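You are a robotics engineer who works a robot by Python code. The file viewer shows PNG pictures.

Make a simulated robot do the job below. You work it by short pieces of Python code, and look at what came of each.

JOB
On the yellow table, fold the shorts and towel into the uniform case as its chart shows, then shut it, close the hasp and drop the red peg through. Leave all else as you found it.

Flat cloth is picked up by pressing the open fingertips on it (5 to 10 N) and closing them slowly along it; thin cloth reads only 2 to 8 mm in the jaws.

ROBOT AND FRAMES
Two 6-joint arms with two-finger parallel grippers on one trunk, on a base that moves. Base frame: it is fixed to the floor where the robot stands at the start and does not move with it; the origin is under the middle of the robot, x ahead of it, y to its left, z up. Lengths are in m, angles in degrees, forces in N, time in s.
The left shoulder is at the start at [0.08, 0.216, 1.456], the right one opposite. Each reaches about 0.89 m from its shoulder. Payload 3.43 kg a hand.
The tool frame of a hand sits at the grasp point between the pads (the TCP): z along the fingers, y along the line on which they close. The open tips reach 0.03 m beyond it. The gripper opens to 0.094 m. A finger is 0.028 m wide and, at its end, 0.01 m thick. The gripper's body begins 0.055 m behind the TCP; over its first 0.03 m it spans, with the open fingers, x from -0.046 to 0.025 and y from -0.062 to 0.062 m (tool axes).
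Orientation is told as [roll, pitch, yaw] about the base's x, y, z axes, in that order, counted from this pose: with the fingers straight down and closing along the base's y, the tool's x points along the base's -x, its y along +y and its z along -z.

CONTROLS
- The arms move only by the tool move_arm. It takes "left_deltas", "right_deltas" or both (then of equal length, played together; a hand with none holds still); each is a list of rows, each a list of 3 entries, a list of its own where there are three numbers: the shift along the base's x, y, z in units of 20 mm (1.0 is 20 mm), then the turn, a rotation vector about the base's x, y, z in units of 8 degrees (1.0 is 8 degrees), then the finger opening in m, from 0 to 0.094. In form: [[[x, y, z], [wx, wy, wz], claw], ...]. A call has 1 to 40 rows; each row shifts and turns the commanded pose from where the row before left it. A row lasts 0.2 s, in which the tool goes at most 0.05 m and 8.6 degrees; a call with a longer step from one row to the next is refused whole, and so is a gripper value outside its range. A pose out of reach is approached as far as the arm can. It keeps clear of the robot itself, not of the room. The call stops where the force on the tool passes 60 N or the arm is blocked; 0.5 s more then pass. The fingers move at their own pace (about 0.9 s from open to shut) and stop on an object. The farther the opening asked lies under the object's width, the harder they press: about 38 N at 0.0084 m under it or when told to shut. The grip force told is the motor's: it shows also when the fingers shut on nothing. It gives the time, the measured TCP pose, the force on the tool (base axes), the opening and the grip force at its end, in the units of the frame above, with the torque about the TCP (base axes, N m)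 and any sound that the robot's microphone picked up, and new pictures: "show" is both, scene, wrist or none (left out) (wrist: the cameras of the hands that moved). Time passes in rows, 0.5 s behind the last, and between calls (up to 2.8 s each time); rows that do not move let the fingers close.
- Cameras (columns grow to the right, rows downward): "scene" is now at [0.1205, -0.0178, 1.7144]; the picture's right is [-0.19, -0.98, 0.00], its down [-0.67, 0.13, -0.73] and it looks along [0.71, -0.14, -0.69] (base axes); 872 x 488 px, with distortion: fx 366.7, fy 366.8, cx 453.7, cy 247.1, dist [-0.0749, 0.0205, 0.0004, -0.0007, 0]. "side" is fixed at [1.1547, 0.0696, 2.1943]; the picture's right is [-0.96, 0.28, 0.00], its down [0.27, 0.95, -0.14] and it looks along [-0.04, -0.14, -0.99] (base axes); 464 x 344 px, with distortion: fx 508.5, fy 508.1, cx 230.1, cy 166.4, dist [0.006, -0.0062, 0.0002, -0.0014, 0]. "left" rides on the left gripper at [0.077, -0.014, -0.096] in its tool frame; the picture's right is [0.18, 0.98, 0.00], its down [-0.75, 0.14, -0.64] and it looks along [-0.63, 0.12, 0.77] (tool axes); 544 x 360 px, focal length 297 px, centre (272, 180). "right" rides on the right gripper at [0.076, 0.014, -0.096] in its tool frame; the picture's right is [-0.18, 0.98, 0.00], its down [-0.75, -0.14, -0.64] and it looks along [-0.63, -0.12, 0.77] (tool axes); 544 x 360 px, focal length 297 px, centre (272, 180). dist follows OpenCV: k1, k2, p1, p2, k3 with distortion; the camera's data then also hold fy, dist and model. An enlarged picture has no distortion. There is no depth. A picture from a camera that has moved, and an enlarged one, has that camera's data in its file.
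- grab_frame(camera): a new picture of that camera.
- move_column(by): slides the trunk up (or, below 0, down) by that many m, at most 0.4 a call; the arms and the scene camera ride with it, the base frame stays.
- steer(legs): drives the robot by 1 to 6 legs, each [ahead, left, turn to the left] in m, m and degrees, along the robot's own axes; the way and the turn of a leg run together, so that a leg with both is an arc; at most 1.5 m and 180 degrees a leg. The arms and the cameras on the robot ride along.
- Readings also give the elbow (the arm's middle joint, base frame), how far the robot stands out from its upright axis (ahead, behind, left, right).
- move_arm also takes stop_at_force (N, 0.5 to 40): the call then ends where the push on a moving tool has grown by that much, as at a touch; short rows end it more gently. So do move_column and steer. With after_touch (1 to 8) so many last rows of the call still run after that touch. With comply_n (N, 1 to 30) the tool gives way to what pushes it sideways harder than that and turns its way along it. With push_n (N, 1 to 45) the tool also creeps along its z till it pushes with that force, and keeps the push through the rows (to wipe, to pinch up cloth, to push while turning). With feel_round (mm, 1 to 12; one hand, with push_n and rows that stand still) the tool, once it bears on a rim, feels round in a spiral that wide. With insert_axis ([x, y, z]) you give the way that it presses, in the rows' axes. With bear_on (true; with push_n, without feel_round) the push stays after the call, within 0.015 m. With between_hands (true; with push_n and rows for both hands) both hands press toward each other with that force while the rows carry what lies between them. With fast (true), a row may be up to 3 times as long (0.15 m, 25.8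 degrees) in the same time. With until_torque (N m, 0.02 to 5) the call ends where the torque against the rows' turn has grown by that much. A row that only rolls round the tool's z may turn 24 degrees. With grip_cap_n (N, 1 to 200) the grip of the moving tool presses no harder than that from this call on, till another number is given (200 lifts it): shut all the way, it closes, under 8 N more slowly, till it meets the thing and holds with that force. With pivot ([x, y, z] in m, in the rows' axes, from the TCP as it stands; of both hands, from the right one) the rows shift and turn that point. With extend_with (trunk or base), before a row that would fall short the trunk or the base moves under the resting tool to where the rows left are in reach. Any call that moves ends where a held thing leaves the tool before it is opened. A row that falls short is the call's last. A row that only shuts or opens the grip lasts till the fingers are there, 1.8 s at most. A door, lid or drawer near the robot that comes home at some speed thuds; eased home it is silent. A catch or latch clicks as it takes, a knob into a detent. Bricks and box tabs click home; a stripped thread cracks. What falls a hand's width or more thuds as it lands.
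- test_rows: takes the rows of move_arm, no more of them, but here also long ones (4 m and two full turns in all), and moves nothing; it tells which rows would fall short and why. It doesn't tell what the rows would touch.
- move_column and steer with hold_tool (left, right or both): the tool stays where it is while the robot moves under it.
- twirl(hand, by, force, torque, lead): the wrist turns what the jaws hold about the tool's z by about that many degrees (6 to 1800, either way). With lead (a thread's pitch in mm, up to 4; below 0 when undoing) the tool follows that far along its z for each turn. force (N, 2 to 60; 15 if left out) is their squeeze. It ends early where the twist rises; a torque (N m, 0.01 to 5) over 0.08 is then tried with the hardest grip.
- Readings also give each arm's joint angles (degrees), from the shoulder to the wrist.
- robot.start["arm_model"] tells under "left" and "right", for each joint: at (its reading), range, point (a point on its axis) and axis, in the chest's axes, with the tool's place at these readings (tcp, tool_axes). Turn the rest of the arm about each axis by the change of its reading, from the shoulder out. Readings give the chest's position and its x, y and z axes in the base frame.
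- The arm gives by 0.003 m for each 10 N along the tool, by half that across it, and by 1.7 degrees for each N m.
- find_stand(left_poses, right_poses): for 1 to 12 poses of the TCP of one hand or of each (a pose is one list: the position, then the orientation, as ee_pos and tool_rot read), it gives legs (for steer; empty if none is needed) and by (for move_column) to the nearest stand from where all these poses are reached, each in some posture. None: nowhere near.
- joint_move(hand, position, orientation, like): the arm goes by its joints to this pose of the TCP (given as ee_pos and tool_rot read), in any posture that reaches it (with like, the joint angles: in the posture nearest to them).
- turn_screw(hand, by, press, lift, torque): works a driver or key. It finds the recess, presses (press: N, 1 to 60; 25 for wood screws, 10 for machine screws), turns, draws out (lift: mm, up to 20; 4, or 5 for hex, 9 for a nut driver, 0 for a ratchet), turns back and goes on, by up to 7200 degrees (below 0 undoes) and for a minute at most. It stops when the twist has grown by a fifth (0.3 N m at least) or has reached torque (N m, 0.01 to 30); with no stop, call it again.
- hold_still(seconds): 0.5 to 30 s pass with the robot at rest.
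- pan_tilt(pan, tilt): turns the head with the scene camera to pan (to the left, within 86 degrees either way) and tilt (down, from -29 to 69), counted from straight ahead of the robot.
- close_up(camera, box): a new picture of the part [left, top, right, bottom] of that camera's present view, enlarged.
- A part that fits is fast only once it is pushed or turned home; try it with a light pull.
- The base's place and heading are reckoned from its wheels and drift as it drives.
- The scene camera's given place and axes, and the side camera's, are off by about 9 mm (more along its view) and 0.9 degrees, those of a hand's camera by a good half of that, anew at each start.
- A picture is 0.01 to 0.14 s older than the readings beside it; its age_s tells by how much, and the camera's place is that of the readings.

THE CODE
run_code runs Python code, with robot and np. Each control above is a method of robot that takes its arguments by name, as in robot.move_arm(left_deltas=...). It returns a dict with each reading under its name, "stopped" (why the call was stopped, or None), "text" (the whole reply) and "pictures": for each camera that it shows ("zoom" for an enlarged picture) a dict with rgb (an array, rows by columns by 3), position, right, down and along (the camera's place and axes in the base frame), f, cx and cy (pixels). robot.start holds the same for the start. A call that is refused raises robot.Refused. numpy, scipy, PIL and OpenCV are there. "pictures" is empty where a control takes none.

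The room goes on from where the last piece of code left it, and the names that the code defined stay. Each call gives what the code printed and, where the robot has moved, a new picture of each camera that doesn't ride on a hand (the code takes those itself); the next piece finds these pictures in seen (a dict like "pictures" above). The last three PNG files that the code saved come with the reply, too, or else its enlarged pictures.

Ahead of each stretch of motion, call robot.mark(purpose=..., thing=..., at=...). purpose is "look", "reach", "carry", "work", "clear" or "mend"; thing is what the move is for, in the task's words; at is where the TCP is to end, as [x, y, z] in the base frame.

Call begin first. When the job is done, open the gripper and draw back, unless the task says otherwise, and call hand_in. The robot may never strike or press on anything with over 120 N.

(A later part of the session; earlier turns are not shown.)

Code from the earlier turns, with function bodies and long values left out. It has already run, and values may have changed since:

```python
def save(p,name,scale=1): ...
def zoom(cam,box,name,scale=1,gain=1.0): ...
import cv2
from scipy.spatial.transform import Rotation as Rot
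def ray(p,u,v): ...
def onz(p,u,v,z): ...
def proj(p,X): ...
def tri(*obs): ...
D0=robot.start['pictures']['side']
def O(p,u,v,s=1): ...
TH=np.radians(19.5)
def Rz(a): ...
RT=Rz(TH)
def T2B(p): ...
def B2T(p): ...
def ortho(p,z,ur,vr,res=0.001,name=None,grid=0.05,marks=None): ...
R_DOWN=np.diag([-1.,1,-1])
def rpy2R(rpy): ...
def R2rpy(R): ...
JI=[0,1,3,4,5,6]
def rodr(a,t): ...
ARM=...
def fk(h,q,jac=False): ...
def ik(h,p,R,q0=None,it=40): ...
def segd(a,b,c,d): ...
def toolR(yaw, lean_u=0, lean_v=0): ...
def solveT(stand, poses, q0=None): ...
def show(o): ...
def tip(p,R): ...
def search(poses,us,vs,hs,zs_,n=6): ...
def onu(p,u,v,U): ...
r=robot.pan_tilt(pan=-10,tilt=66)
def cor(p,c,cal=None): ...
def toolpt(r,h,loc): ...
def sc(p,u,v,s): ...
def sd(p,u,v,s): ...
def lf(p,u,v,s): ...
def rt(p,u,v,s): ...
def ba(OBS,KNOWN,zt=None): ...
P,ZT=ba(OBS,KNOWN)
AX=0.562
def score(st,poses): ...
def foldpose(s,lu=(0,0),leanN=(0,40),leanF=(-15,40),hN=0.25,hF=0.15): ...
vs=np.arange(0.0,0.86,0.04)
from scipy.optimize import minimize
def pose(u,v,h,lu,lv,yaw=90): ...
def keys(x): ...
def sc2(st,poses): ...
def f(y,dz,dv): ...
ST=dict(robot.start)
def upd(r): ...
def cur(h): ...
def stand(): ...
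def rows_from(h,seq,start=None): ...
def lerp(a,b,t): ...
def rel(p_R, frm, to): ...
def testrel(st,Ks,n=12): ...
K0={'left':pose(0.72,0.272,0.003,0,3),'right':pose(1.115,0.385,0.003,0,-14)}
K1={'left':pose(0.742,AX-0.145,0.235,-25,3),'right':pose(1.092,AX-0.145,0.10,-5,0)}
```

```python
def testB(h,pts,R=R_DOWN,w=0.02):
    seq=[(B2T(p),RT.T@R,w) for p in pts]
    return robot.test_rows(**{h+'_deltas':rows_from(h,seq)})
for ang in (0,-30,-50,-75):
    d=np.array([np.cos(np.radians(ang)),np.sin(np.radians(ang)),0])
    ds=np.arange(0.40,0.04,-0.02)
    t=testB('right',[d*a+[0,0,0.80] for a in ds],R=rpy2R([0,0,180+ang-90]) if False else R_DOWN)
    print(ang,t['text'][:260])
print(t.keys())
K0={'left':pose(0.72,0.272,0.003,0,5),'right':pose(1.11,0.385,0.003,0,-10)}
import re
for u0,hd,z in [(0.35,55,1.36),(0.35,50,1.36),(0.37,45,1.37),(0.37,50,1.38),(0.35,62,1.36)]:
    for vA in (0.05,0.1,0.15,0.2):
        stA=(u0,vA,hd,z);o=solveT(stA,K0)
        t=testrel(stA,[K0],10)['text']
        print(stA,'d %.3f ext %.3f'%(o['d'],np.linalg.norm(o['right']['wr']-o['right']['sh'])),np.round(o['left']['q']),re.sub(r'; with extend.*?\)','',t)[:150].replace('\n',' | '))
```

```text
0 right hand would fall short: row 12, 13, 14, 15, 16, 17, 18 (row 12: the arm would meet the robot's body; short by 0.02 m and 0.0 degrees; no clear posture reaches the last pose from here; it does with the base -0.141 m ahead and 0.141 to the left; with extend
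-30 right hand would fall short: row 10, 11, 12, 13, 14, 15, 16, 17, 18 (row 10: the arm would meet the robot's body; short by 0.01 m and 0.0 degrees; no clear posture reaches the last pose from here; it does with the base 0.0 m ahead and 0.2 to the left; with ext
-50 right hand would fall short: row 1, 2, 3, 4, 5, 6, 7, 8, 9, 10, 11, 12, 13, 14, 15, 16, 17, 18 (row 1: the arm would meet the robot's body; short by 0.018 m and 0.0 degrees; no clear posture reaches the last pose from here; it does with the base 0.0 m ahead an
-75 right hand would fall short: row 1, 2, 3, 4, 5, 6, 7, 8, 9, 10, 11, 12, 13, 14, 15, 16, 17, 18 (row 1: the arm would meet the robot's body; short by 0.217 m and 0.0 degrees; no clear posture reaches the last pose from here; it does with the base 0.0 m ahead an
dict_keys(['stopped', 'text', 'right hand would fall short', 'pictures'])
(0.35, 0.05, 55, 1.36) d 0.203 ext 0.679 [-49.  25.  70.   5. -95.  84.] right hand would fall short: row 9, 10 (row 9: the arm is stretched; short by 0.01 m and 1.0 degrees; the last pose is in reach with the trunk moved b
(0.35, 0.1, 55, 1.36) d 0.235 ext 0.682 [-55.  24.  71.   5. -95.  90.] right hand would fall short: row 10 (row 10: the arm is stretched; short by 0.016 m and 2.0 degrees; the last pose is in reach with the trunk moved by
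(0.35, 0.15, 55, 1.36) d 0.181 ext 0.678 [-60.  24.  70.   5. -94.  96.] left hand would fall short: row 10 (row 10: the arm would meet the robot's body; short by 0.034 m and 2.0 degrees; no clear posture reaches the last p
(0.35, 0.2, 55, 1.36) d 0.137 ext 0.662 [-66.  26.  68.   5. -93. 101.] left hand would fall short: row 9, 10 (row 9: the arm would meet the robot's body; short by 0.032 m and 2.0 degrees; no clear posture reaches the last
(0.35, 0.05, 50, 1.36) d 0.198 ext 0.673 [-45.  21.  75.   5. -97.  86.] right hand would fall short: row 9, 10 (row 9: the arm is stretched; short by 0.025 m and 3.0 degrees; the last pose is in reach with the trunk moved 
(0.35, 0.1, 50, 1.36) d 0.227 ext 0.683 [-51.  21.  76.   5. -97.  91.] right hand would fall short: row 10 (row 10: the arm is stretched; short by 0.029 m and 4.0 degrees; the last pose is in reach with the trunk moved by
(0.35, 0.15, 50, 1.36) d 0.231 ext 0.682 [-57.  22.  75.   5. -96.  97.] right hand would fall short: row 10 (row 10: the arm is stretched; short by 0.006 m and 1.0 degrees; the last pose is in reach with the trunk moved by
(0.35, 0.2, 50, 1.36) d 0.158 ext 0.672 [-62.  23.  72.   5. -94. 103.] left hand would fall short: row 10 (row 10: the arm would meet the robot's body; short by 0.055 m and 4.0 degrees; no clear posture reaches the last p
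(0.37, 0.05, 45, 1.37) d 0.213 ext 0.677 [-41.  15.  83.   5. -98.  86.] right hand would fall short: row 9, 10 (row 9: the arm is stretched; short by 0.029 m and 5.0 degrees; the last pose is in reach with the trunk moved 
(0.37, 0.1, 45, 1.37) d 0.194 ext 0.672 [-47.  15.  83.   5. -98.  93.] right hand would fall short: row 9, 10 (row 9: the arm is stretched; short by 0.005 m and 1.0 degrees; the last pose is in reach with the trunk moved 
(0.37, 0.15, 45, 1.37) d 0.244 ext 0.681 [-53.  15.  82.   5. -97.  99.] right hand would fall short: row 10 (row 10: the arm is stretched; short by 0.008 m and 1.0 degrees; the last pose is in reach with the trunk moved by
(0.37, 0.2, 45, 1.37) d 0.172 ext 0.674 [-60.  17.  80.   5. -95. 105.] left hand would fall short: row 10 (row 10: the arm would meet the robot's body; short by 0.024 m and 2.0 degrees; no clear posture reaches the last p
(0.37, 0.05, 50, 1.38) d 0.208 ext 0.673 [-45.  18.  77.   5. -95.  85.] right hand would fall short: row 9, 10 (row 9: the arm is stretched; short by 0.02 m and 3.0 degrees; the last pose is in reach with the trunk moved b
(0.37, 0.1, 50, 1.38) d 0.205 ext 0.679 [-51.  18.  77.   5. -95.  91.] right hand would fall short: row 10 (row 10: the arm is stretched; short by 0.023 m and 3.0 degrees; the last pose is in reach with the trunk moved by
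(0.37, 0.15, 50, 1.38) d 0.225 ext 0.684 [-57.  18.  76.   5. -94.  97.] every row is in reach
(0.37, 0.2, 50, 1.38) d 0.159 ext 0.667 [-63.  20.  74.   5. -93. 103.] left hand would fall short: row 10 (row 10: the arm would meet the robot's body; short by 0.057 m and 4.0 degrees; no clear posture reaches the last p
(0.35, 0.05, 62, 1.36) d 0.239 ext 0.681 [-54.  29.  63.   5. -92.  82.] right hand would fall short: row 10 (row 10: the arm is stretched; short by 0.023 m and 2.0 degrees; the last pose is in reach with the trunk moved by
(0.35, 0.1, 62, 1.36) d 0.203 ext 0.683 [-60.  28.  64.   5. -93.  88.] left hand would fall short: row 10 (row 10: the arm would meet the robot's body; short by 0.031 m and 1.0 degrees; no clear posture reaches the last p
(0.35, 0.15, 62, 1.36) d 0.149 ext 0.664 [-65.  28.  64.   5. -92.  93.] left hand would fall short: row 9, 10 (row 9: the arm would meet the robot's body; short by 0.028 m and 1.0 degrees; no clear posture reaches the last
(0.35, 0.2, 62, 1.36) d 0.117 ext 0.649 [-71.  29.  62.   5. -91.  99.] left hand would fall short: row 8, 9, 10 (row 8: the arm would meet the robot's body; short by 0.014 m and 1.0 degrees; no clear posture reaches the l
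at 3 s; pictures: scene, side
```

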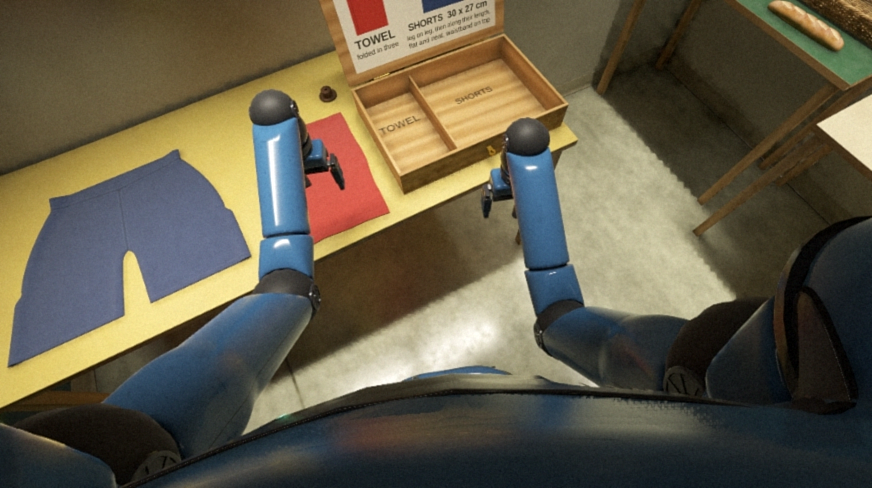

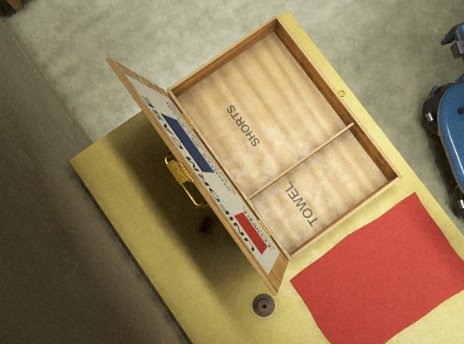

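```python
def short(t): return re.sub(r'; (with extend|no clear|another|the last).*?\)',')',t['text']).replace('\n',' | ').replace('hand would fall short','')[:200]
def poseL(u,v,h,yaw,lean):
    # yaw about vertical, then lean about the closing axis; lean>0: wrist toward the camera side
    R=Rz(np.radians(yaw))@rodr(np.array([0,1.,0]),np.radians(-lean))@R_DOWN
    return (tip([u,v,ZT+h],R),R)
for stA in [(0.35,0.2,55,1.36),(0.35,0.2,62,1.36),(0.35,0.3,62,1.36)]:
    print(stA,np.round(solveT(stA,K0)['left']['q']),short(testrel(stA,[{'left':K0['left']}],10)))
for yawF,leanF in [(0,25),(30,25),(50,25)]:
  K0={'left':pose(0.72,0.272,0.003,0,0),'right':poseL(1.125,0.40,0.003,yawF,leanF)}
  for u0,hd,z in [(0.33,45,1.36),(0.33,35,1.36)]:
    for vA in (0.05,0.1,0.15,0.2,0.25):
        stA=(u0,vA,hd,z);o=solveT(stA,K0)
        print(yawF,stA,'d %.3f ext %.3f e %.3f'%(o['d'],np.linalg.norm(o['right']['wr']-o['right']['sh']),o['right']['e']),np.round(o['left']['q']),short(testrel(stA,[K0],10))[:110])
```

```text
(0.35, 0.2, 55, 1.36) [-66.  26.  68.   5. -93. 101.] left : row 8, 9, 10 (row 8: the arm would meet the other arm; short by 0.057 m and 4.0 degrees)
(0.35, 0.2, 62, 1.36) [-71.  29.  62.   5. -91.  99.] left : row 7, 8, 9, 10 (row 7: the arm would meet the other arm; short by 0.026 m and 1.0 degrees)
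(0.35, 0.3, 62, 1.36) [-81.  35.  53.   5. -86. 109.] left : row 7, 8, 9, 10 (row 7: the arm would meet the other arm; short by 0.075 m and 3.0 degrees)
0 (0.33, 0.05, 45, 1.36) d 0.131 ext 0.677 e 0.068 [-43.  21.  75.   0. -97.  88.] right : row 9, 10 (row 9: the arm is stretched; short by 0.033 m and 5.0 degrees)
0 (0.33, 0.1, 45, 1.36) d 0.123 ext 0.677 e 0.040 [-49.  22.  75.   0. -96.  94.] right : row 9, 10 (row 9: the arm is stretched; short by 0.005 m and 1.0 degrees)
0 (0.33, 0.15, 45, 1.36) d 0.169 ext 0.681 e 0.009 [-55.  23.  73.   0. -96. 100.] right : row 10 (row 10: the arm is stretched; short by 0.007 m and 1.0 degrees)
0 (0.33, 0.2, 45, 1.36) d 0.090 ext 0.667 e 0.000 [-61.  25.  70.   0. -95. 106.] left : row 10 (row 10: the arm would meet the other arm; short by 0.045 m and 4.0 degrees)
0 (0.33, 0.25, 45, 1.36) d 0.053 ext 0.646 e 0.000 [-66.  28.  65.   0. -93. 111.] left : row 9, 10 (row 9: the arm would meet the robot's body; short by 0.034 m and 2.0 degrees)
0 (0.33, 0.05, 35, 1.36) d 0.134 ext 0.677 e 0.101 [ -35.   15.   85.    0. -100.   90.] right : row 8, 9, 10 (row 8: the arm is stretched; short by 0.034 m and 4.0 degrees)
0 (0.33, 0.1, 35, 1.36) d 0.122 ext 0.677 e 0.072 [-41.  15.  84.   0. -99.  96.] right : row 8, 9, 10 (row 8: the arm is stretched; short by 0.007 m and 1.0 degrees)
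0 (0.33, 0.15, 35, 1.36) d 0.114 ext 0.677 e 0.045 [-48.  17.  82.   0. -99. 103.] right : row 9, 10 (row 9: the arm is stretched; short by 0.012 m and 1.0 degrees)
0 (0.33, 0.2, 35, 1.36) d 0.108 ext 0.677 e 0.020 [-54.  19.  79.   0. -98. 109.] right : row 10 (row 10: the arm is stretched; short by 0.014 m and 2.0 degrees)
0 (0.33, 0.25, 35, 1.36) d 0.100 ext 0.675 e 0.000 [-59.  22.  74.   0. -96. 114.] left : row 9, 10 (row 9: the arm would meet the other arm; short by 0.012 m and 1.0 degrees)
30 (0.33, 0.05, 45, 1.36) d 0.152 ext 0.677 e 0.048 [-43.  21.  75.   0. -97.  88.] right : row 9, 10 (row 9: the arm is stretched; short by 0.018 m and 2.0 degrees)
30 (0.33, 0.1, 45, 1.36) d 0.142 ext 0.678 e 0.022 [-49.  22.  75.   0. -96.  94.] right : row 10 (row 10: the arm is stretched; short by 0.02 m and 2.0 degrees)
30 (0.33, 0.15, 45, 1.36) d 0.130 ext 0.677 e 0.000 [-55.  23.  73.   0. -96. 100.] every row is in reach
30 (0.33, 0.2, 45, 1.36) d 0.090 ext 0.656 e 0.000 [-61.  25.  70.   0. -95. 106.] left : row 10 (row 10: the arm would meet the robot's body; short by 0.037 m and 3.0 degrees)
30 (0.33, 0.25, 45, 1.36) d 0.058 ext 0.639 e 0.000 [-66.  28.  65.   0. -93. 111.] left : row 9, 10 (row 9: the arm would meet the robot's body; short by 0.034 m and 2.0 degrees)
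30 (0.33, 0.05, 35, 1.36) d 0.155 ext 0.677 e 0.081 [ -35.   15.   85.    0. -100.   90.] right : row 8, 9, 10 (row 8: the arm is stretched; short by 0.02 m and 1.0 degrees)
30 (0.33, 0.1, 35, 1.36) d 0.142 ext 0.677 e 0.054 [-41.  15.  84.   0. -99.  96.] right : row 9, 10 (row 9: the arm is stretched; short by 0.025 m and 2.0 degrees)
30 (0.33, 0.15, 35, 1.36) d 0.132 ext 0.677 e 0.029 [-48.  17.  82.   0. -99. 103.] right : row 10 (row 10: the arm is stretched; short by 0.027 m and 2.0 degrees)
30 (0.33, 0.2, 35, 1.36) d 0.154 ext 0.684 e 0.001 [-54.  19.  79.   0. -98. 109.] every row is in reach
30 (0.33, 0.25, 35, 1.36) d 0.093 ext 0.666 e 0.000 [-59.  22.  74.   0. -96. 114.] left : row 10 (row 10: the arm would meet the other arm; short by 0.037 m and 4.0 degrees)
50 (0.33, 0.05, 45, 1.36) d 0.170 ext 0.677 e 0.050 [-43.  21.  75.   0. -97.  88.] right : row 9, 10 (row 9: the arm is stretched; short by 0.019 m and 1.0 degrees)
50 (0.33, 0.1, 45, 1.36) d 0.156 ext 0.676 e 0.028 [-49.  22.  75.   0. -96.  94.] right : row 10 (row 10: the arm is stretched; short by 0.023 m and 2.0 degrees)
50 (0.33, 0.15, 45, 1.36) d 0.161 ext 0.682 e 0.000 [-55.  23.  73.   0. -96. 100.] every row is in reach
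50 (0.33, 0.2, 45, 1.36) d 0.113 ext 0.664 e 0.000 [-61.  25.  70.   0. -95. 106.] left : row 10 (row 10: the arm would meet the robot's body; short by 0.037 m and 3.0 degrees)
50 (0.33, 0.25, 45, 1.36) d 0.079 ext 0.649 e 0.000 [-66.  28.  65.   0. -93. 111.] left : row 9, 10 (row 9: the arm would meet the robot's body; short by 0.034 m and 2.0 degrees)
50 (0.33, 0.05, 35, 1.36) d 0.174 ext 0.677 e 0.082 [ -35.   15.   85.    0. -100.   90.] right : row 8, 9, 10 (row 8: the arm is stretched; short by 0.02 m and 2.0 degrees)
50 (0.33, 0.1, 35, 1.36) d 0.160 ext 0.677 e 0.057 [-41.  15.  84.   0. -99.  96.] right : row 9, 10 (row 9: the arm is stretched; short by 0.027 m and 2.0 degrees)
50 (0.33, 0.15, 35, 1.36) d 0.148 ext 0.677 e 0.035 [-48.  17.  82.   0. -99. 103.] right : row 10 (row 10: the arm is stretched; short by 0.033 m and 3.0 degrees)
50 (0.33, 0.2, 35, 1.36) d 0.191 ext 0.681 e 0.021 [-54.  19.  79.   0. -98. 109.] right : row 10 (row 10: the arm is stretched; short by 0.008 m and 1.0 degrees)
50 (0.33, 0.25, 35, 1.36) d 0.122 ext 0.675 e 0.000 [-59.  22.  74.   0. -96. 114.] left : row 10 (row 10: the arm would meet the robot's body; short by 0.021 m and 2.0 degrees)
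at 3 s; pictures: scene, side
```

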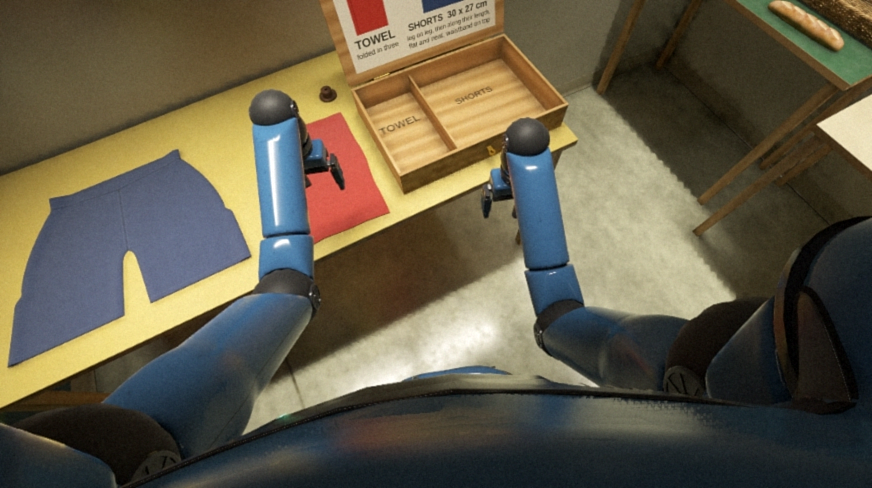

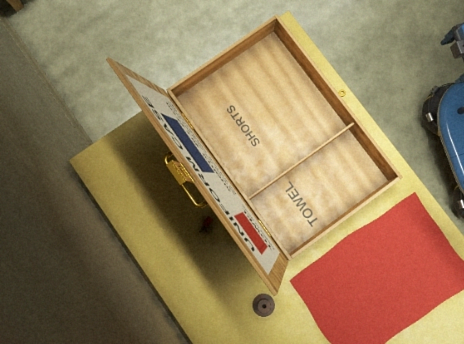

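```python
def ext(st,h,p_R):
    C=np.array([st[0],st[1],st[3]]);Rc=Rz(np.radians(st[2]));p,R=p_R
    return np.linalg.norm(Rc.T@(p-0.205*R[:,2]-C)-ARM[h]['pt'][1])
def marg(st,K):
    e=max(ext(st,h,K[h]) for h in K)
    if e>0.678: return -1-(e-0.678)*100,None
    o=solveT(st,K);c=[(0.68-e)/0.02]
    for h in K: c+=[(o[h]['mg']-2)/6-o[h]['e']*500,(o[h]['el'][2]-0.89)/0.03,(o[h]['q'][0]+59)/3]
    if 'd' in o:c.append((o['d']-0.115)/0.02)
    return min(c),o
rng=np.random.default_rng(0)
def opt(fun,lo,hi,n=1500):
    lo,hi=np.array(lo,float),np.array(hi,float);X=lo+(hi-lo)*rng.random((n//3,len(lo)));v=[fun(x) for x in X];b=X[np.argmax(v)];bv=max(v);s=0.12
    for i in range(n):
        x=np.clip(b+s*(hi-lo)*rng.normal(size=len(lo))*(rng.random(len(lo))<0.6),lo,hi);f_=fun(x)
        if f_>bv:b,bv=x,f_
        if i%(n//6)==n//6-1:s*=0.55
    return b,bv
for umax,lnmax in [(0.36,0),(0.36,12),(0.38,12)]:
    mk=lambda x:{'left':pose(0.725,0.272,0.003,0,x[4]),'right':pose(1.105,0.385,0.003,0,x[5])}
    b,bv=opt(lambda x:marg(x[:4],mk(x))[0],[0.3,-0.05,15,1.15,-10,-30],[umax,0.35,60,1.45,lnmax,0])
    print(b.round(3),round(bv,2),'ext',ext(b[:4],'right',mk(b)['right']));show(solveT(b[:4],mk(b)));print(short(testrel(b[:4],[mk(b)],10)))
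```

```text
[  0.333   0.13   49.46    1.287   0.    -29.87 ] 0.97 ext 0.660492649429124
   left e0.0000 [ -56.   26.   81.    0. -107.   97.] mg 8 el [0.41 0.31 0.98] wr [0.72 0.27 1.04]
   right e0.0002 [ 28.  45.  43.  28. -77. -72.] mg 38 el [0.81 0.15 1.06] wr [1.1  0.27 1.  ]
   dist 0.148
every row is in reach
[  0.36    0.127  53.838   1.318  12.    -27.461] 1.79 ext 0.6441430842277748
   left e0.0000 [ -54.   23.   80.   12. -102.   92.] mg 13 el [0.41 0.32 1.  ] wr [0.72 0.32 1.03]
   right e0.0000 [ 32.  37.  52.  26. -79. -71.] mg 36 el [0.81 0.16 1.05] wr [1.11 0.28 1.01]
   dist 0.185
every row is in reach
[  0.339   0.094  59.351   1.291  11.986 -29.79 ] 1.59 ext 0.6482745707313607
   left e0.0000 [ -54.   30.   72.   12. -103.   88.] mg 12 el [0.41 0.29 1.  ] wr [0.72 0.32 1.03]
   right e0.0001 [ 38.  40.  50.  28. -80. -71.] mg 35 el [0.81 0.15 1.04] wr [1.1  0.27 1.01]
   dist 0.189
left : row 3, 4, 5 (row 3: joint 5 at its end (1 is at the shoulder); short by 0.017 m and 1.0 degrees)
at 3 s; pictures: scene, side
```

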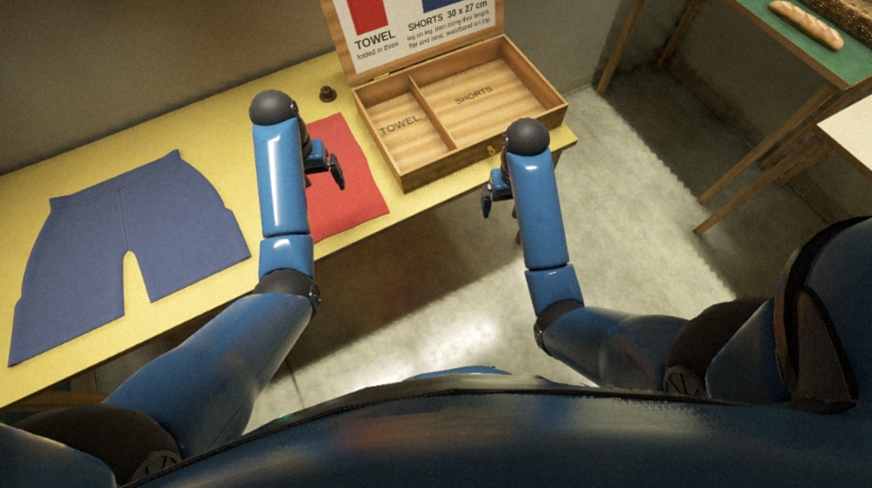

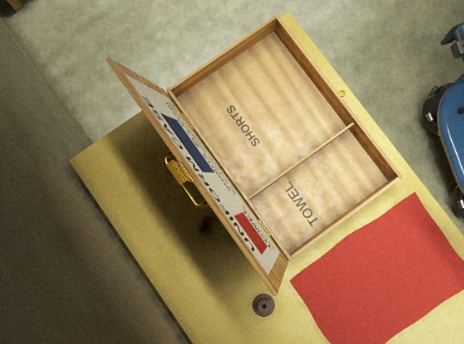

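```python
def leg_to(u,v,hd):
    me=stand();d=Rz(np.radians(-me[2]))@np.array([u-me[0],v-me[1],0]);th=np.radians(hd-me[2])
    d=Rz(-th/2)@d*((th/2)/np.sin(th/2) if abs(th)>1e-4 else 1)
    return [float(d[0]),float(d[1]),float(np.degrees(th))]
def brief(r):
    upd(r);s='t=%.1f stop=%s stand=%s'%(r['t'],r['stopped'],np.round(stand(),3))
    for h in ('left','right'):
        p,R=cur(h)
        s+='\n %s tip=%s z=%s F=%s w=%.4f g=%.1f q=%s'%(h,np.round(p+0.03*R[:,2],4),np.round(R[:,2],2),np.round(B2T(ST[h+'_contact_force']),1),ST[h+'_gripper_width'],ST[h+'_finger_force'],np.round(np.array(ST[h+'_joint angles'])[JI]))
    ex={k:v for k,v in r.items() if k not in robot.start and k!='text'}
    print(s,ex if ex else '')
    return r
K0={'left':pose(0.725,0.272,0.003,0,5),'right':pose(1.105,0.385,0.003,0,-20)}
stA=(0.355,0.13,52,1.33);show(solveT(stA,K0));print(ext(stA,'right',K0['right']),short(testrel(stA,[K0],10)))
leg=leg_to(*stA[:3]);print(leg)
robot.mark(purpose='reach',thing='shorts',at=list(map(float,T2B(K0['right'][0]))))
r=brief(robot.steer(legs=[leg]))
print(r['text'])
```

```text
left e0.0000 [ -56.   23.   79.    5. -101.   95.] mg 14 el [0.41 0.31 1.01] wr [0.72 0.29 1.04]
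   right e0.0001 [ 27.  42.  42.  19. -77. -68.] mg 38 el [0.82 0.17 1.09] wr [1.1  0.3  1.02]
   dist 0.161
0.6610584985996452 every row is in reach
[0.40280809250858857, 0.02524002028507, 71.4]
t=8.0 stop=None stand=[ 0.359  0.13  52.8    1.456]
 left tip=[0.5493 0.7367 1.002 ] z=[-0.  0. -1.] F=[0.9 0.4 0.7] w=0.0940 g=0.1 q=[  -0.   30.   81.   -0. -111.    0.]
 right tip=[0.8149 0.4005 0.9765] z=[ 0.  0. -1.] F=[-0.9  0.7 -0.6] w=0.0940 g=0.1 q=[  -2.   12.  104.   -0. -115.    2.] {'cut short': 'leg 1'}
t: 8.0
left_ee_pos: [0.2719, 0.8778, 1.032]
left_tool_rot: [0.1, 0.0, 72.3]
left_contact_force: [0.7, 0.7, 0.7]
left_moment: [-0.13, 0.25, -0.11]
left_gripper_width: 0.094
left_finger_force: 0.1
left_joint angles: [-0.3, 29.6, 0.0, 81.1, -0.1, -110.8, 0.2]
left_elbow: [0.177, 0.584, 1.159]
right_ee_pos: [0.6344, 0.6494, 1.0065]
right_tool_rot: [0.0, -0.3, 72.4]
right_contact_force: [-1.1, 0.4, -0.6]
right_moment: [-0.04, -0.1, -0.06]
right_gripper_width: 0.094
right_finger_force: 0.1
right_joint angles: [-2.0, 11.7, 0.0, 103.8, -0.1, -115.2, 2.0]
right_elbow: [0.552, 0.358, 1.109]
trunk travel left (down, up): [-0.787, 0.053]
robot x, y, heading: [0.295, 0.2419, 72.3]
stands out: [0.65, 0.37, 0.33, 0.31]
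chest position: [0.2931, 0.2403, 1.4558]
chest axes: [[0.3026, 0.9531, 0.0006], [-0.9531, 0.3026, 0.0004], [0.0002, -0.0007, 1.0]]
head pan, tilt: [-10.1, 66.0]
cut short: leg 1
at 8 s; pictures: scene, side
```

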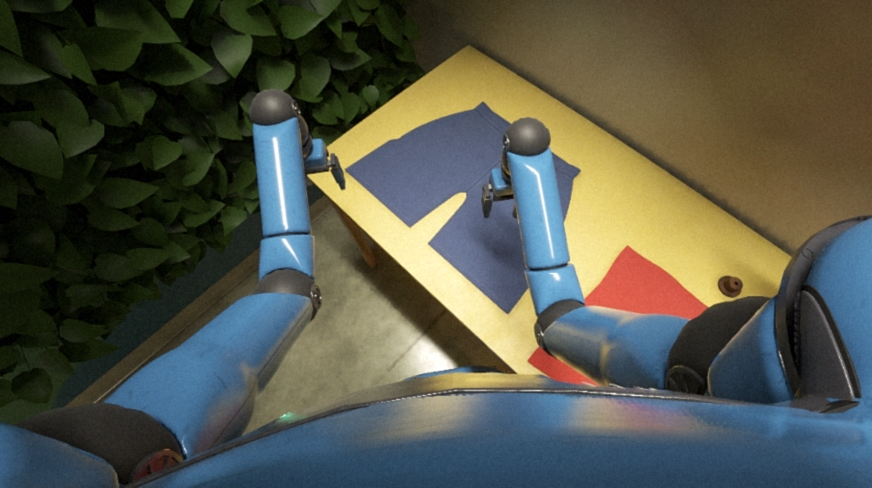

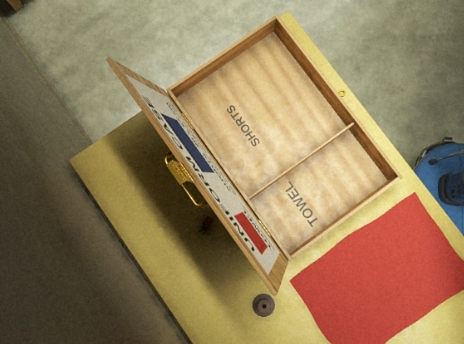

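```python
D1=seen['side'];S3=seen['scene']
g=lambda p:cv2.cvtColor(p['rgb'],cv2.COLOR_RGB2GRAY).astype(np.float32)[10:330,60:400]
print(cv2.phaseCorrelate(g(D0),g(D1)))
_=ortho(cor(S3,'scene'),ZT+0.003,(0.2,1.4),(-0.3,1.35),0.0012,'a.png')
z=zoom('side',[380,120,464,260],'b.png',2,1.3)
z3a=zoom('scene',[300,60,760,400],'c.png',2)
```

```text
((-0.01524891411551721, 0.008202236415314701), 0.9509826297230191)
at 8 s; pictures: a.png, b.png, c.png
```

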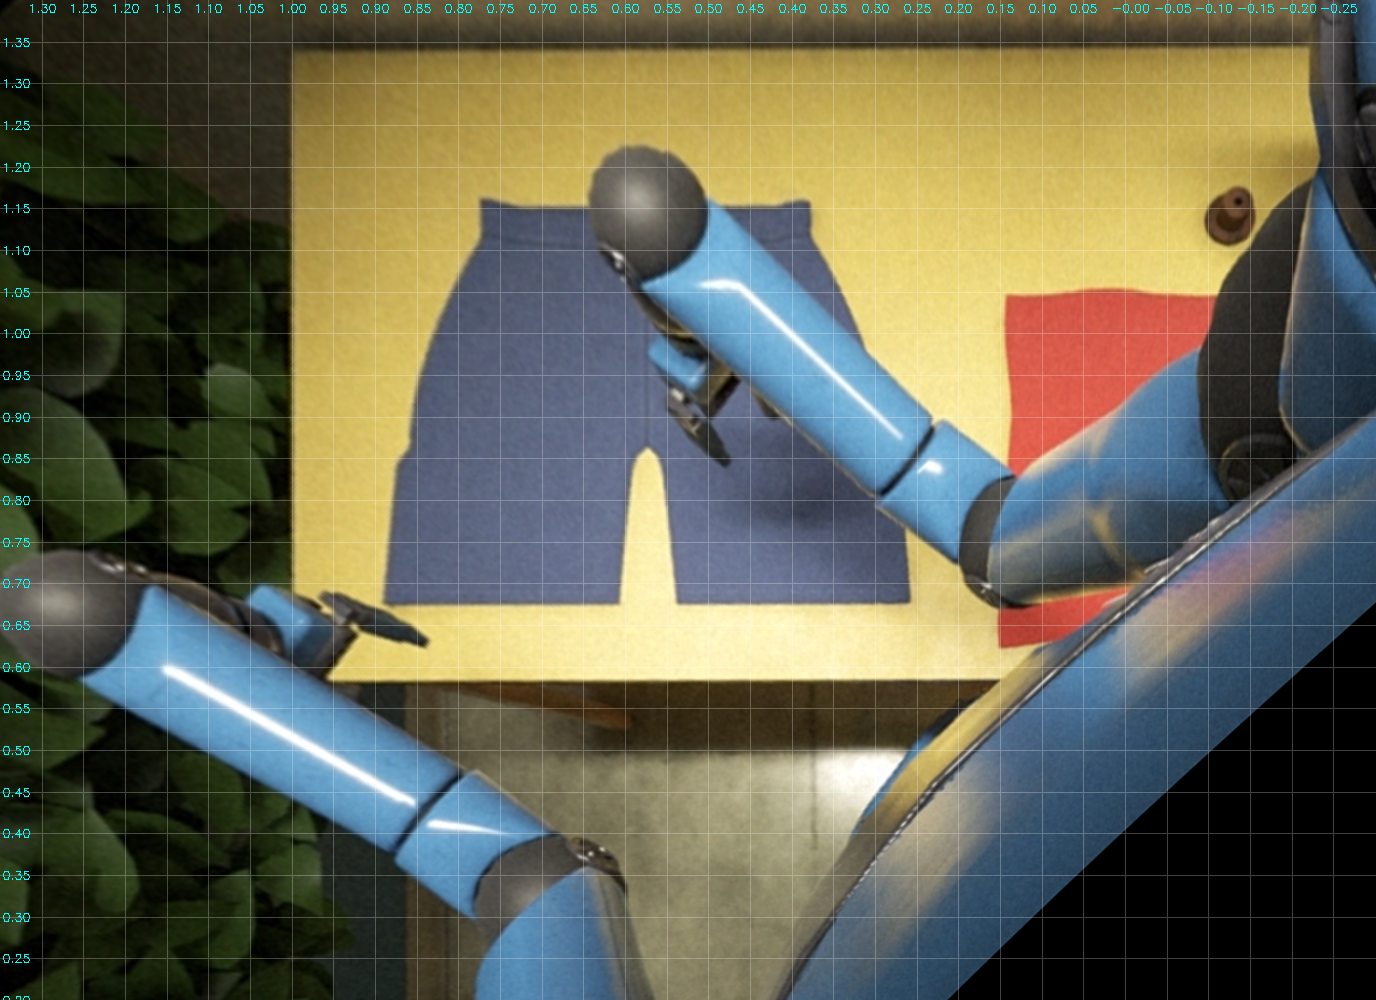

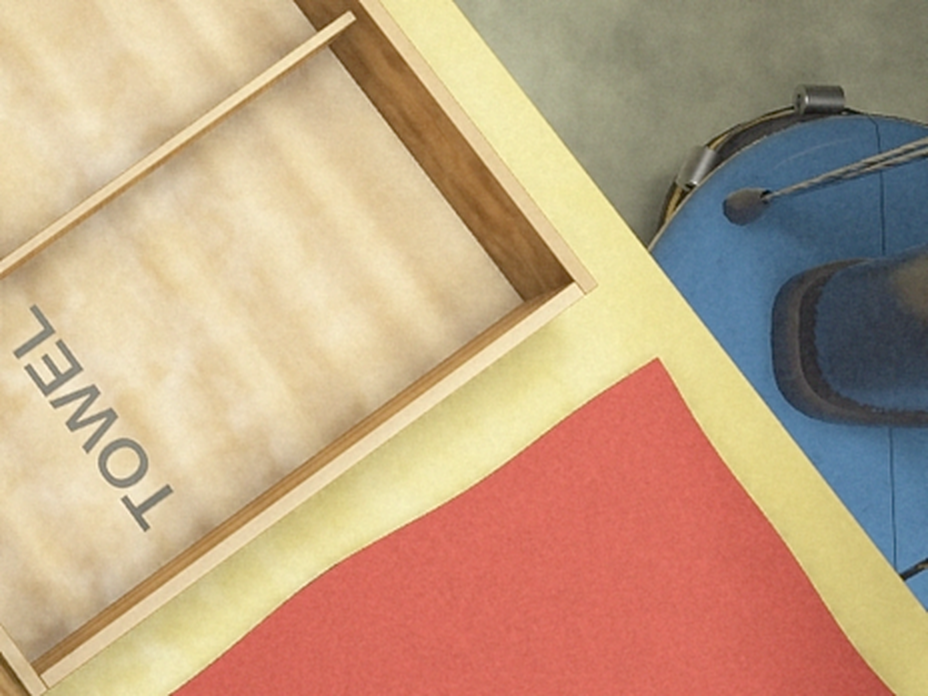

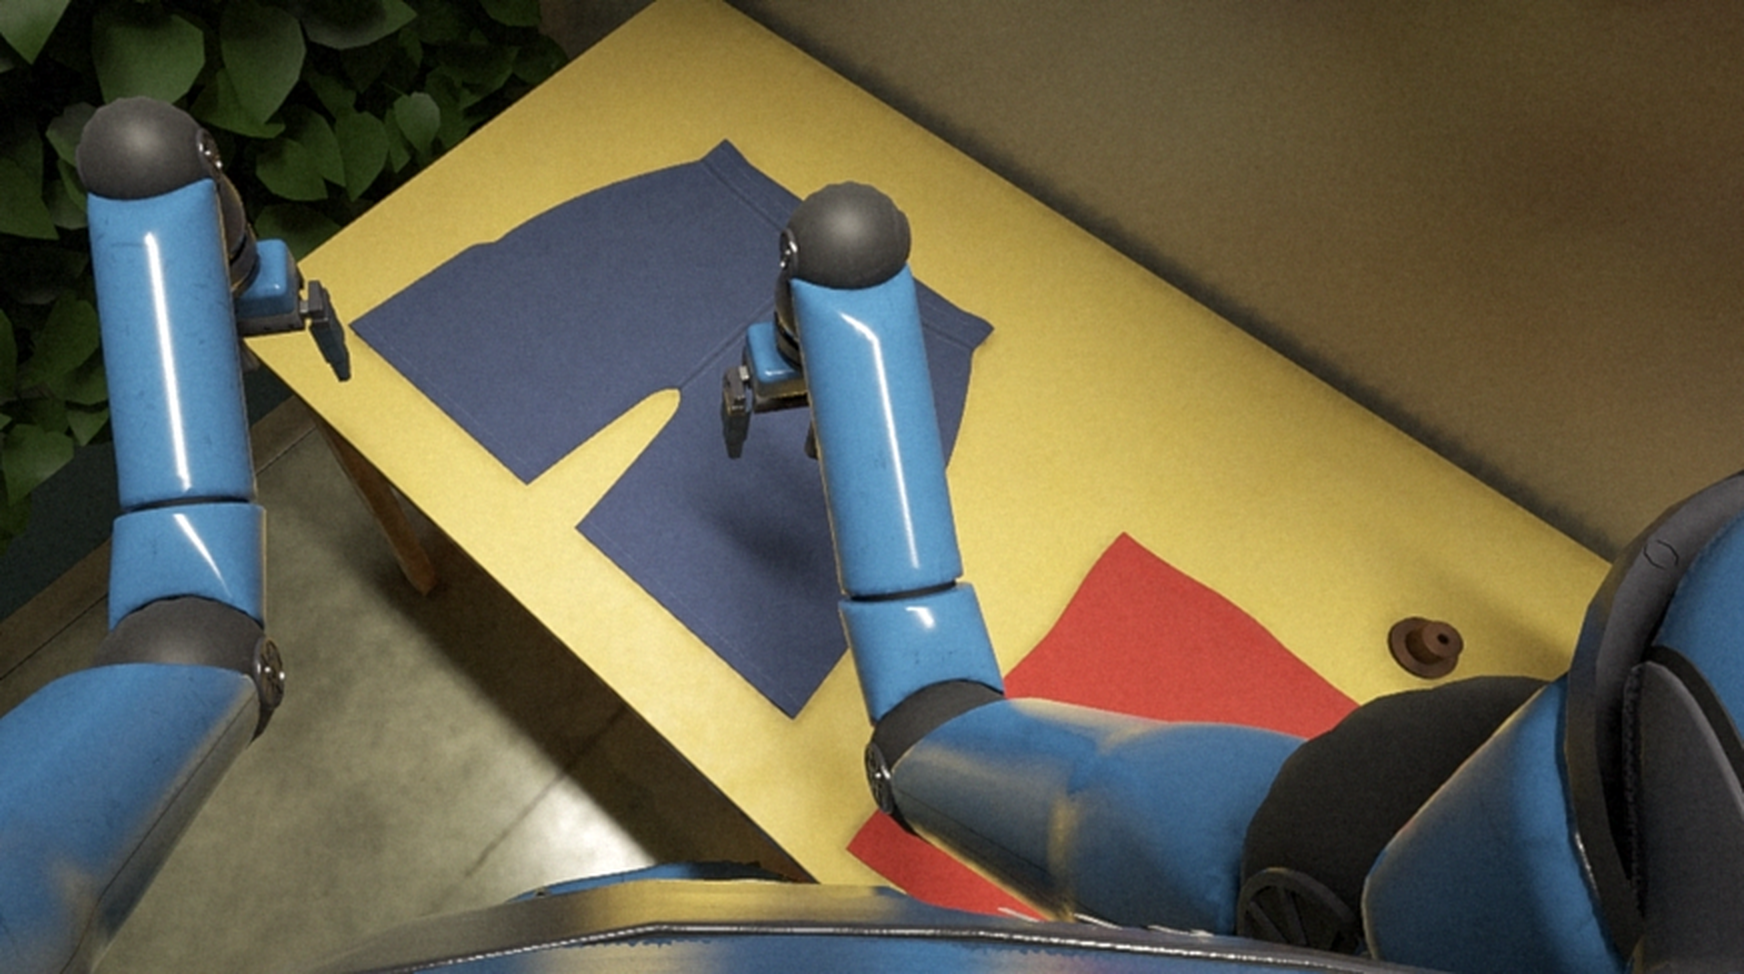

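```python
zc=cor(z,'side');me=stand()
def relme(p): 
    q=B2T(p);return Rz(np.radians(-me[2]))@(q-np.array([me[0],me[1],0]))
for nm,uv in [('col a',(772,330)),('col b',(790,405)),('col c',(810,265)),('cable',(745,205)),('cable2',(905,577)),('base edge',(700,180)),('base edge',(860,115))]:
    print(nm,[(relme(onz(zc,uv[0]/2,uv[1]/2,h)).round(3),B2T(onz(zc,uv[0]/2,uv[1]/2,h))[0].round(3)) for h in (0.25,0.35)])
z=zoom('side',[400,120,464,240],'a.png',2,1.5)
_=ortho(cor(z3a,'scene'),ZT+0.005,(0.55,1.25),(0.15,1.0),0.0007,'b.png')
```

```text
col a [(array([-0.129, -0.079,  0.25 ]), np.float64(0.344)), (array([-0.117, -0.12 ,  0.35 ]), np.float64(0.383))]
col b [(array([-0.071, -0.068,  0.25 ]), np.float64(0.37)), (array([-0.062, -0.109,  0.35 ]), np.float64(0.408))]
col c [(array([-0.18 , -0.047,  0.25 ]), np.float64(0.288)), (array([-0.166, -0.09 ,  0.35 ]), np.float64(0.33))]
cable [(array([-0.226, -0.096,  0.25 ]), np.float64(0.298)), (array([-0.21 , -0.136,  0.35 ]), np.float64(0.34))]
cable2 [(array([0.058, 0.014, 0.25 ]), np.float64(0.383)), (array([ 0.06 , -0.031,  0.35 ]), np.float64(0.42))]
base edge [(array([-0.245, -0.13 ,  0.25 ]), np.float64(0.314)), (array([-0.228, -0.168,  0.35 ]), np.float64(0.355))]
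base edge [(array([-0.299, -0.003,  0.25 ]), np.float64(0.18)), (array([-0.279, -0.048,  0.35 ]), np.float64(0.228))]
at 8 s; pictures: a.png, b.png
```

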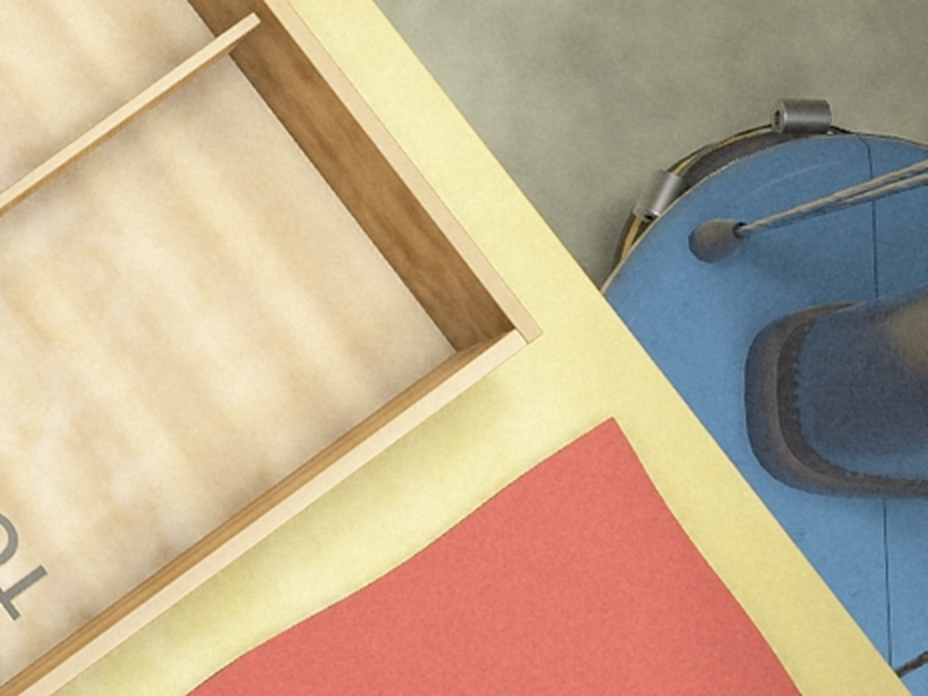

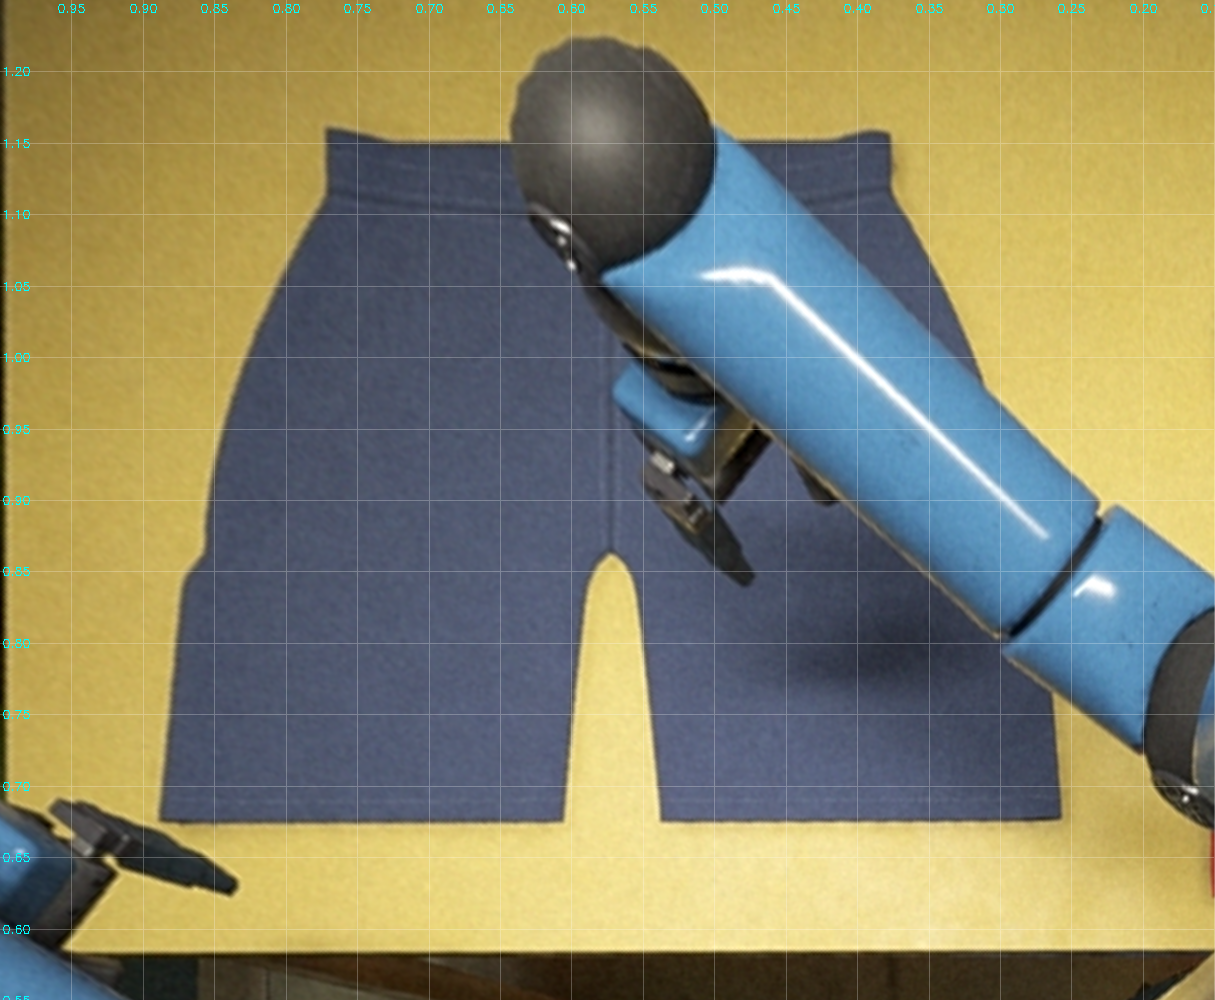

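```python
def ease(n): 
    t=np.linspace(0,1,n+1)[1:];return 0.5*t+0.5*(3*t*t-2*t**3)
def line(h,b,n,w0,w1,a=None):
    a=a or cur(h);return [lerp(a,b,t)+(w0+(w1-w0)*t,) for t in ease(n)]
def mk(seqs): return {h+'_deltas':rows_from(h,s) for h,s in seqs.items()}
def check(seqs): 
    t=robot.test_rows(**mk(seqs));ok='every row is in reach' in t['text']
    if not ok: print(t['text'])
    return ok
def go(seqs,test=True,**kw):
    if test and not check(seqs): raise RuntimeError('not in reach')
    return brief(robot.move_arm(**mk(seqs),**kw))
def mark(purpose,thing,p): robot.mark(purpose=purpose,thing=thing,at=[float(a) for a in T2B(p)])
def hands(name='h.png',s=1.5,hs=('left','right'),gain=1.0):
    ps={h:robot.grab_frame(camera=h)['pictures'][h] for h in hs}
    im=np.concatenate([ps[h]['rgb'][::-1,::-1] for h in hs],1)
    if gain!=1: im=(255*(im/255.)**(1/gain)).astype(np.uint8)
    save(np.ascontiguousarray(im),name,s);return ps
AX=0.573;DZ=0.126
G={'left':pose(0.72,0.278,0.03+DZ,0,4),'right':pose(1.11,0.40,0.035+DZ,0,-18)}
seqs={h:line(h,G[h],16,0.094,0.055) for h in G}
print(check(seqs))
me=stand();K0={'left':pose(0.72,0.278,0.0,0,4),'right':pose(1.11,0.40,0.005,0,-18)}
stA=(me[0],me[1],me[2],me[3]-DZ);show(solveT(stA,K0));print(ext(stA,'right',K0['right']),short(testrel(stA,[K0],10)))
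```

```text
True
   left e0.0000 [ -56.   21.   80.    4. -101.   94.] mg 14 el [0.4  0.31 1.01] wr [0.72 0.29 1.03]
   right e0.0002 [ 26.  45.  39.  17. -76. -67.] mg 37 el [0.83 0.19 1.1 ] wr [1.11 0.33 1.03]
   dist 0.168
0.6667146647728288 every row is in reach
at 8 s; pictures: scene, side
```

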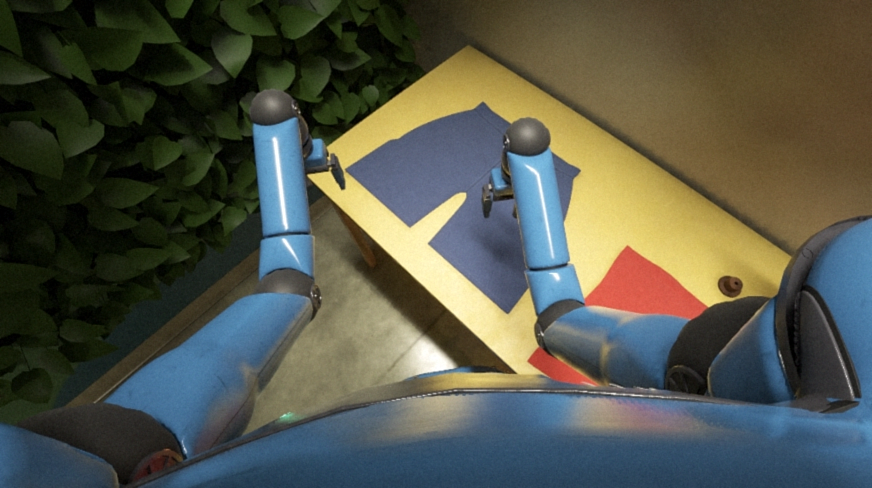

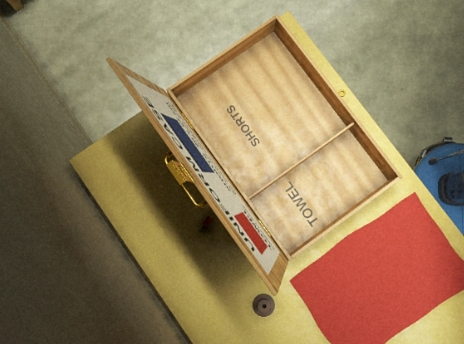

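```python
DZ=0.14
G={'left':pose(0.72,0.278,0.03+DZ,0,4),'right':pose(1.11,0.40,0.035+DZ,0,-18)}
mark('reach','shorts',K0['right'][0])
go({h:line(h,G[h],16,0.094,0.055) for h in G})
H1=hands('a.png')
brief(robot.move_column(by=-DZ))
H2=hands('b.png')
```

```text
left hand would fall short: row 7 (row 7: joint 5 at its end (1 is at the shoulder); short by 0.025 m and 2.0 degrees; no clear posture reaches the last pose from here; it does with the base -0.141 m ahead and -0.141 to the left; with extend_with the robot looks for a place from which the rows are in reach)
Traceback (most recent call last):
  File "code26", line 5, in <module>
    go({h:line(h,G[h],16,0.094,0.055) for h in G})
    ~~^^^^^^^^^^^^^^^^^^^^^^^^^^^^^^^^^^^^^^^^^^^^
  File "code25", line 12, in go
    if test and not check(seqs): raise RuntimeError('not in reach')
                                 ^^^^^^^^^^^^^^^^^^^^^^^^^^^^^^^^^^
RuntimeError: not in reach
at 8 s; pictures: scene, side
```

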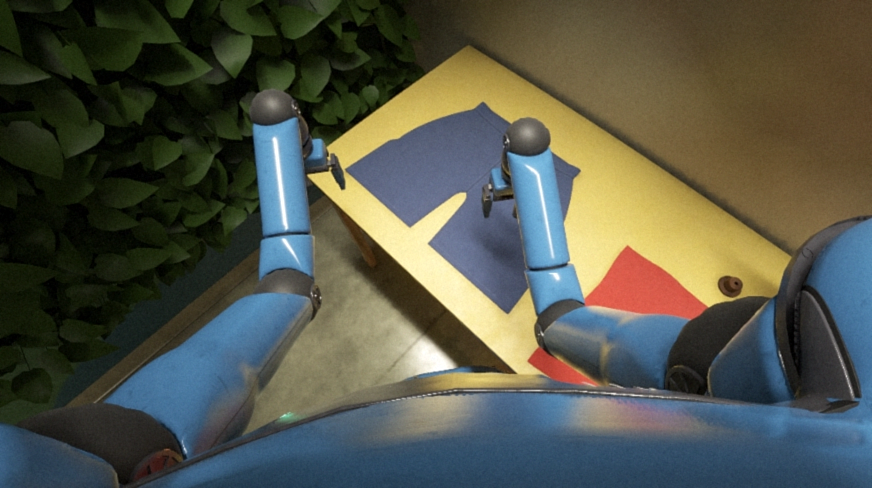

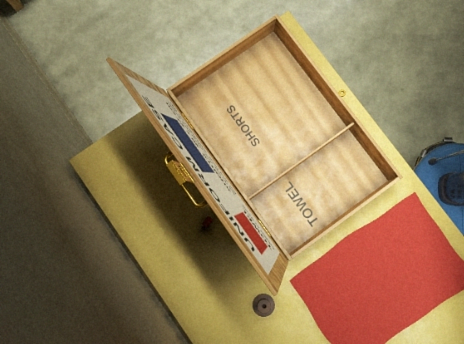

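```python
def chest():
    return B2T(ST['chest position']),RT.T@np.array(ST['chest axes']).T
def qnow(h): return np.array(ST[h+'_joint angles'],float)[JI]
def ikT(h,pR,q0=None):
    C,Rc=chest();q,e,_=ik(h,Rc.T@(pR[0]-C),Rc.T@pR[1],qnow(h) if q0 is None else q0,80);return q,e
def fkT(h,q):
    C,Rc=chest();p,R,_=fk(h,q);U_,_,Vt=np.linalg.svd(Rc@R);return (Rc@p+C,U_@Vt)
def jline(h,b,n,w0,w1,a=None,lift=0):
    a=a or cur(h);qa,_=ikT(h,a);qb,e=ikT(h,b,qa)
    if e>0.002: print('ik miss',h,e,qb)
    ea=a[0]-fkT(h,qa)[0];eb=b[0]-fkT(h,qb)[0];out=[]
    for t in ease(n):
        p,R=fkT(h,qa+(qb-qa)*t);out.append((p+ea*(1-t)+eb*t+[0,0,lift*np.sin(np.pi*t)],R,w0+(w1-w0)*t))
    out[-1]=(b[0],b[1],w1);return out
seqs={h:jline(h,G[h],17,0.094,0.055) for h in G}
print(np.array([s[0] for s in seqs['left']])[::3],np.array([s[0] for s in seqs['right']])[::3])
mark('reach','shorts',K0['right'][0])
go(seqs)
H1=hands('a.png')
brief(robot.move_column(by=-DZ))
H2=hands('b.png')
```

```text
[[0.5627 0.7247 1.0307]
 [0.6169 0.6663 1.0252]
 [0.6729 0.5783 1.0181]
 [0.7114 0.4738 1.0106]
 [0.7255 0.373  1.0039]
 [0.7223 0.2969 0.999 ]] [[0.8243 0.4046 1.0045]
 [0.8683 0.4196 0.9973]
 [0.9289 0.4298 0.9917]
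 [0.9956 0.4279 0.9908]
 [1.0564 0.414  0.9945]
 [1.1004 0.3957 1.    ]]
t=11.8 stop=None stand=[ 0.359  0.13  52.8    1.456]
 left tip=[0.7196 0.2783 0.9672] z=[ 0.   -0.07 -1.  ] F=[1.1 1.5 0.4] w=0.0550 g=0.1 q=[ -56.   23.   86.    4. -108.   95.]
 right tip=[1.1101 0.4003 0.9725] z=[-0.    0.31 -0.95] F=[-1.2 -1.9  1.1] w=0.0550 g=0.1 q=[ 26.  44.  49.  16. -85. -64.] {"left joints allow a turn about the tool's z of": [260.0, -70.0], "right joints allow a turn about the tool's z of": [230.0, -100.0]}
t=14.0 stop=None stand=[ 0.359  0.13  52.8    1.316]
 left tip=[0.7203 0.2785 0.8277] z=[ 0.   -0.07 -1.  ] F=[ 0.1 -0.6  1.2] w=0.0550 g=0.1 q=[ -56.   23.   86.    4. -108.   95.]
 right tip=[1.1103 0.4004 0.8332] z=[ 0.    0.31 -0.95] F=[-0.9  0.2 -0.3] w=0.0550 g=0.1 q=[ 26.  44.  49.  16. -85. -64.]
at 14 s; pictures: scene, side, a.png, b.png
```

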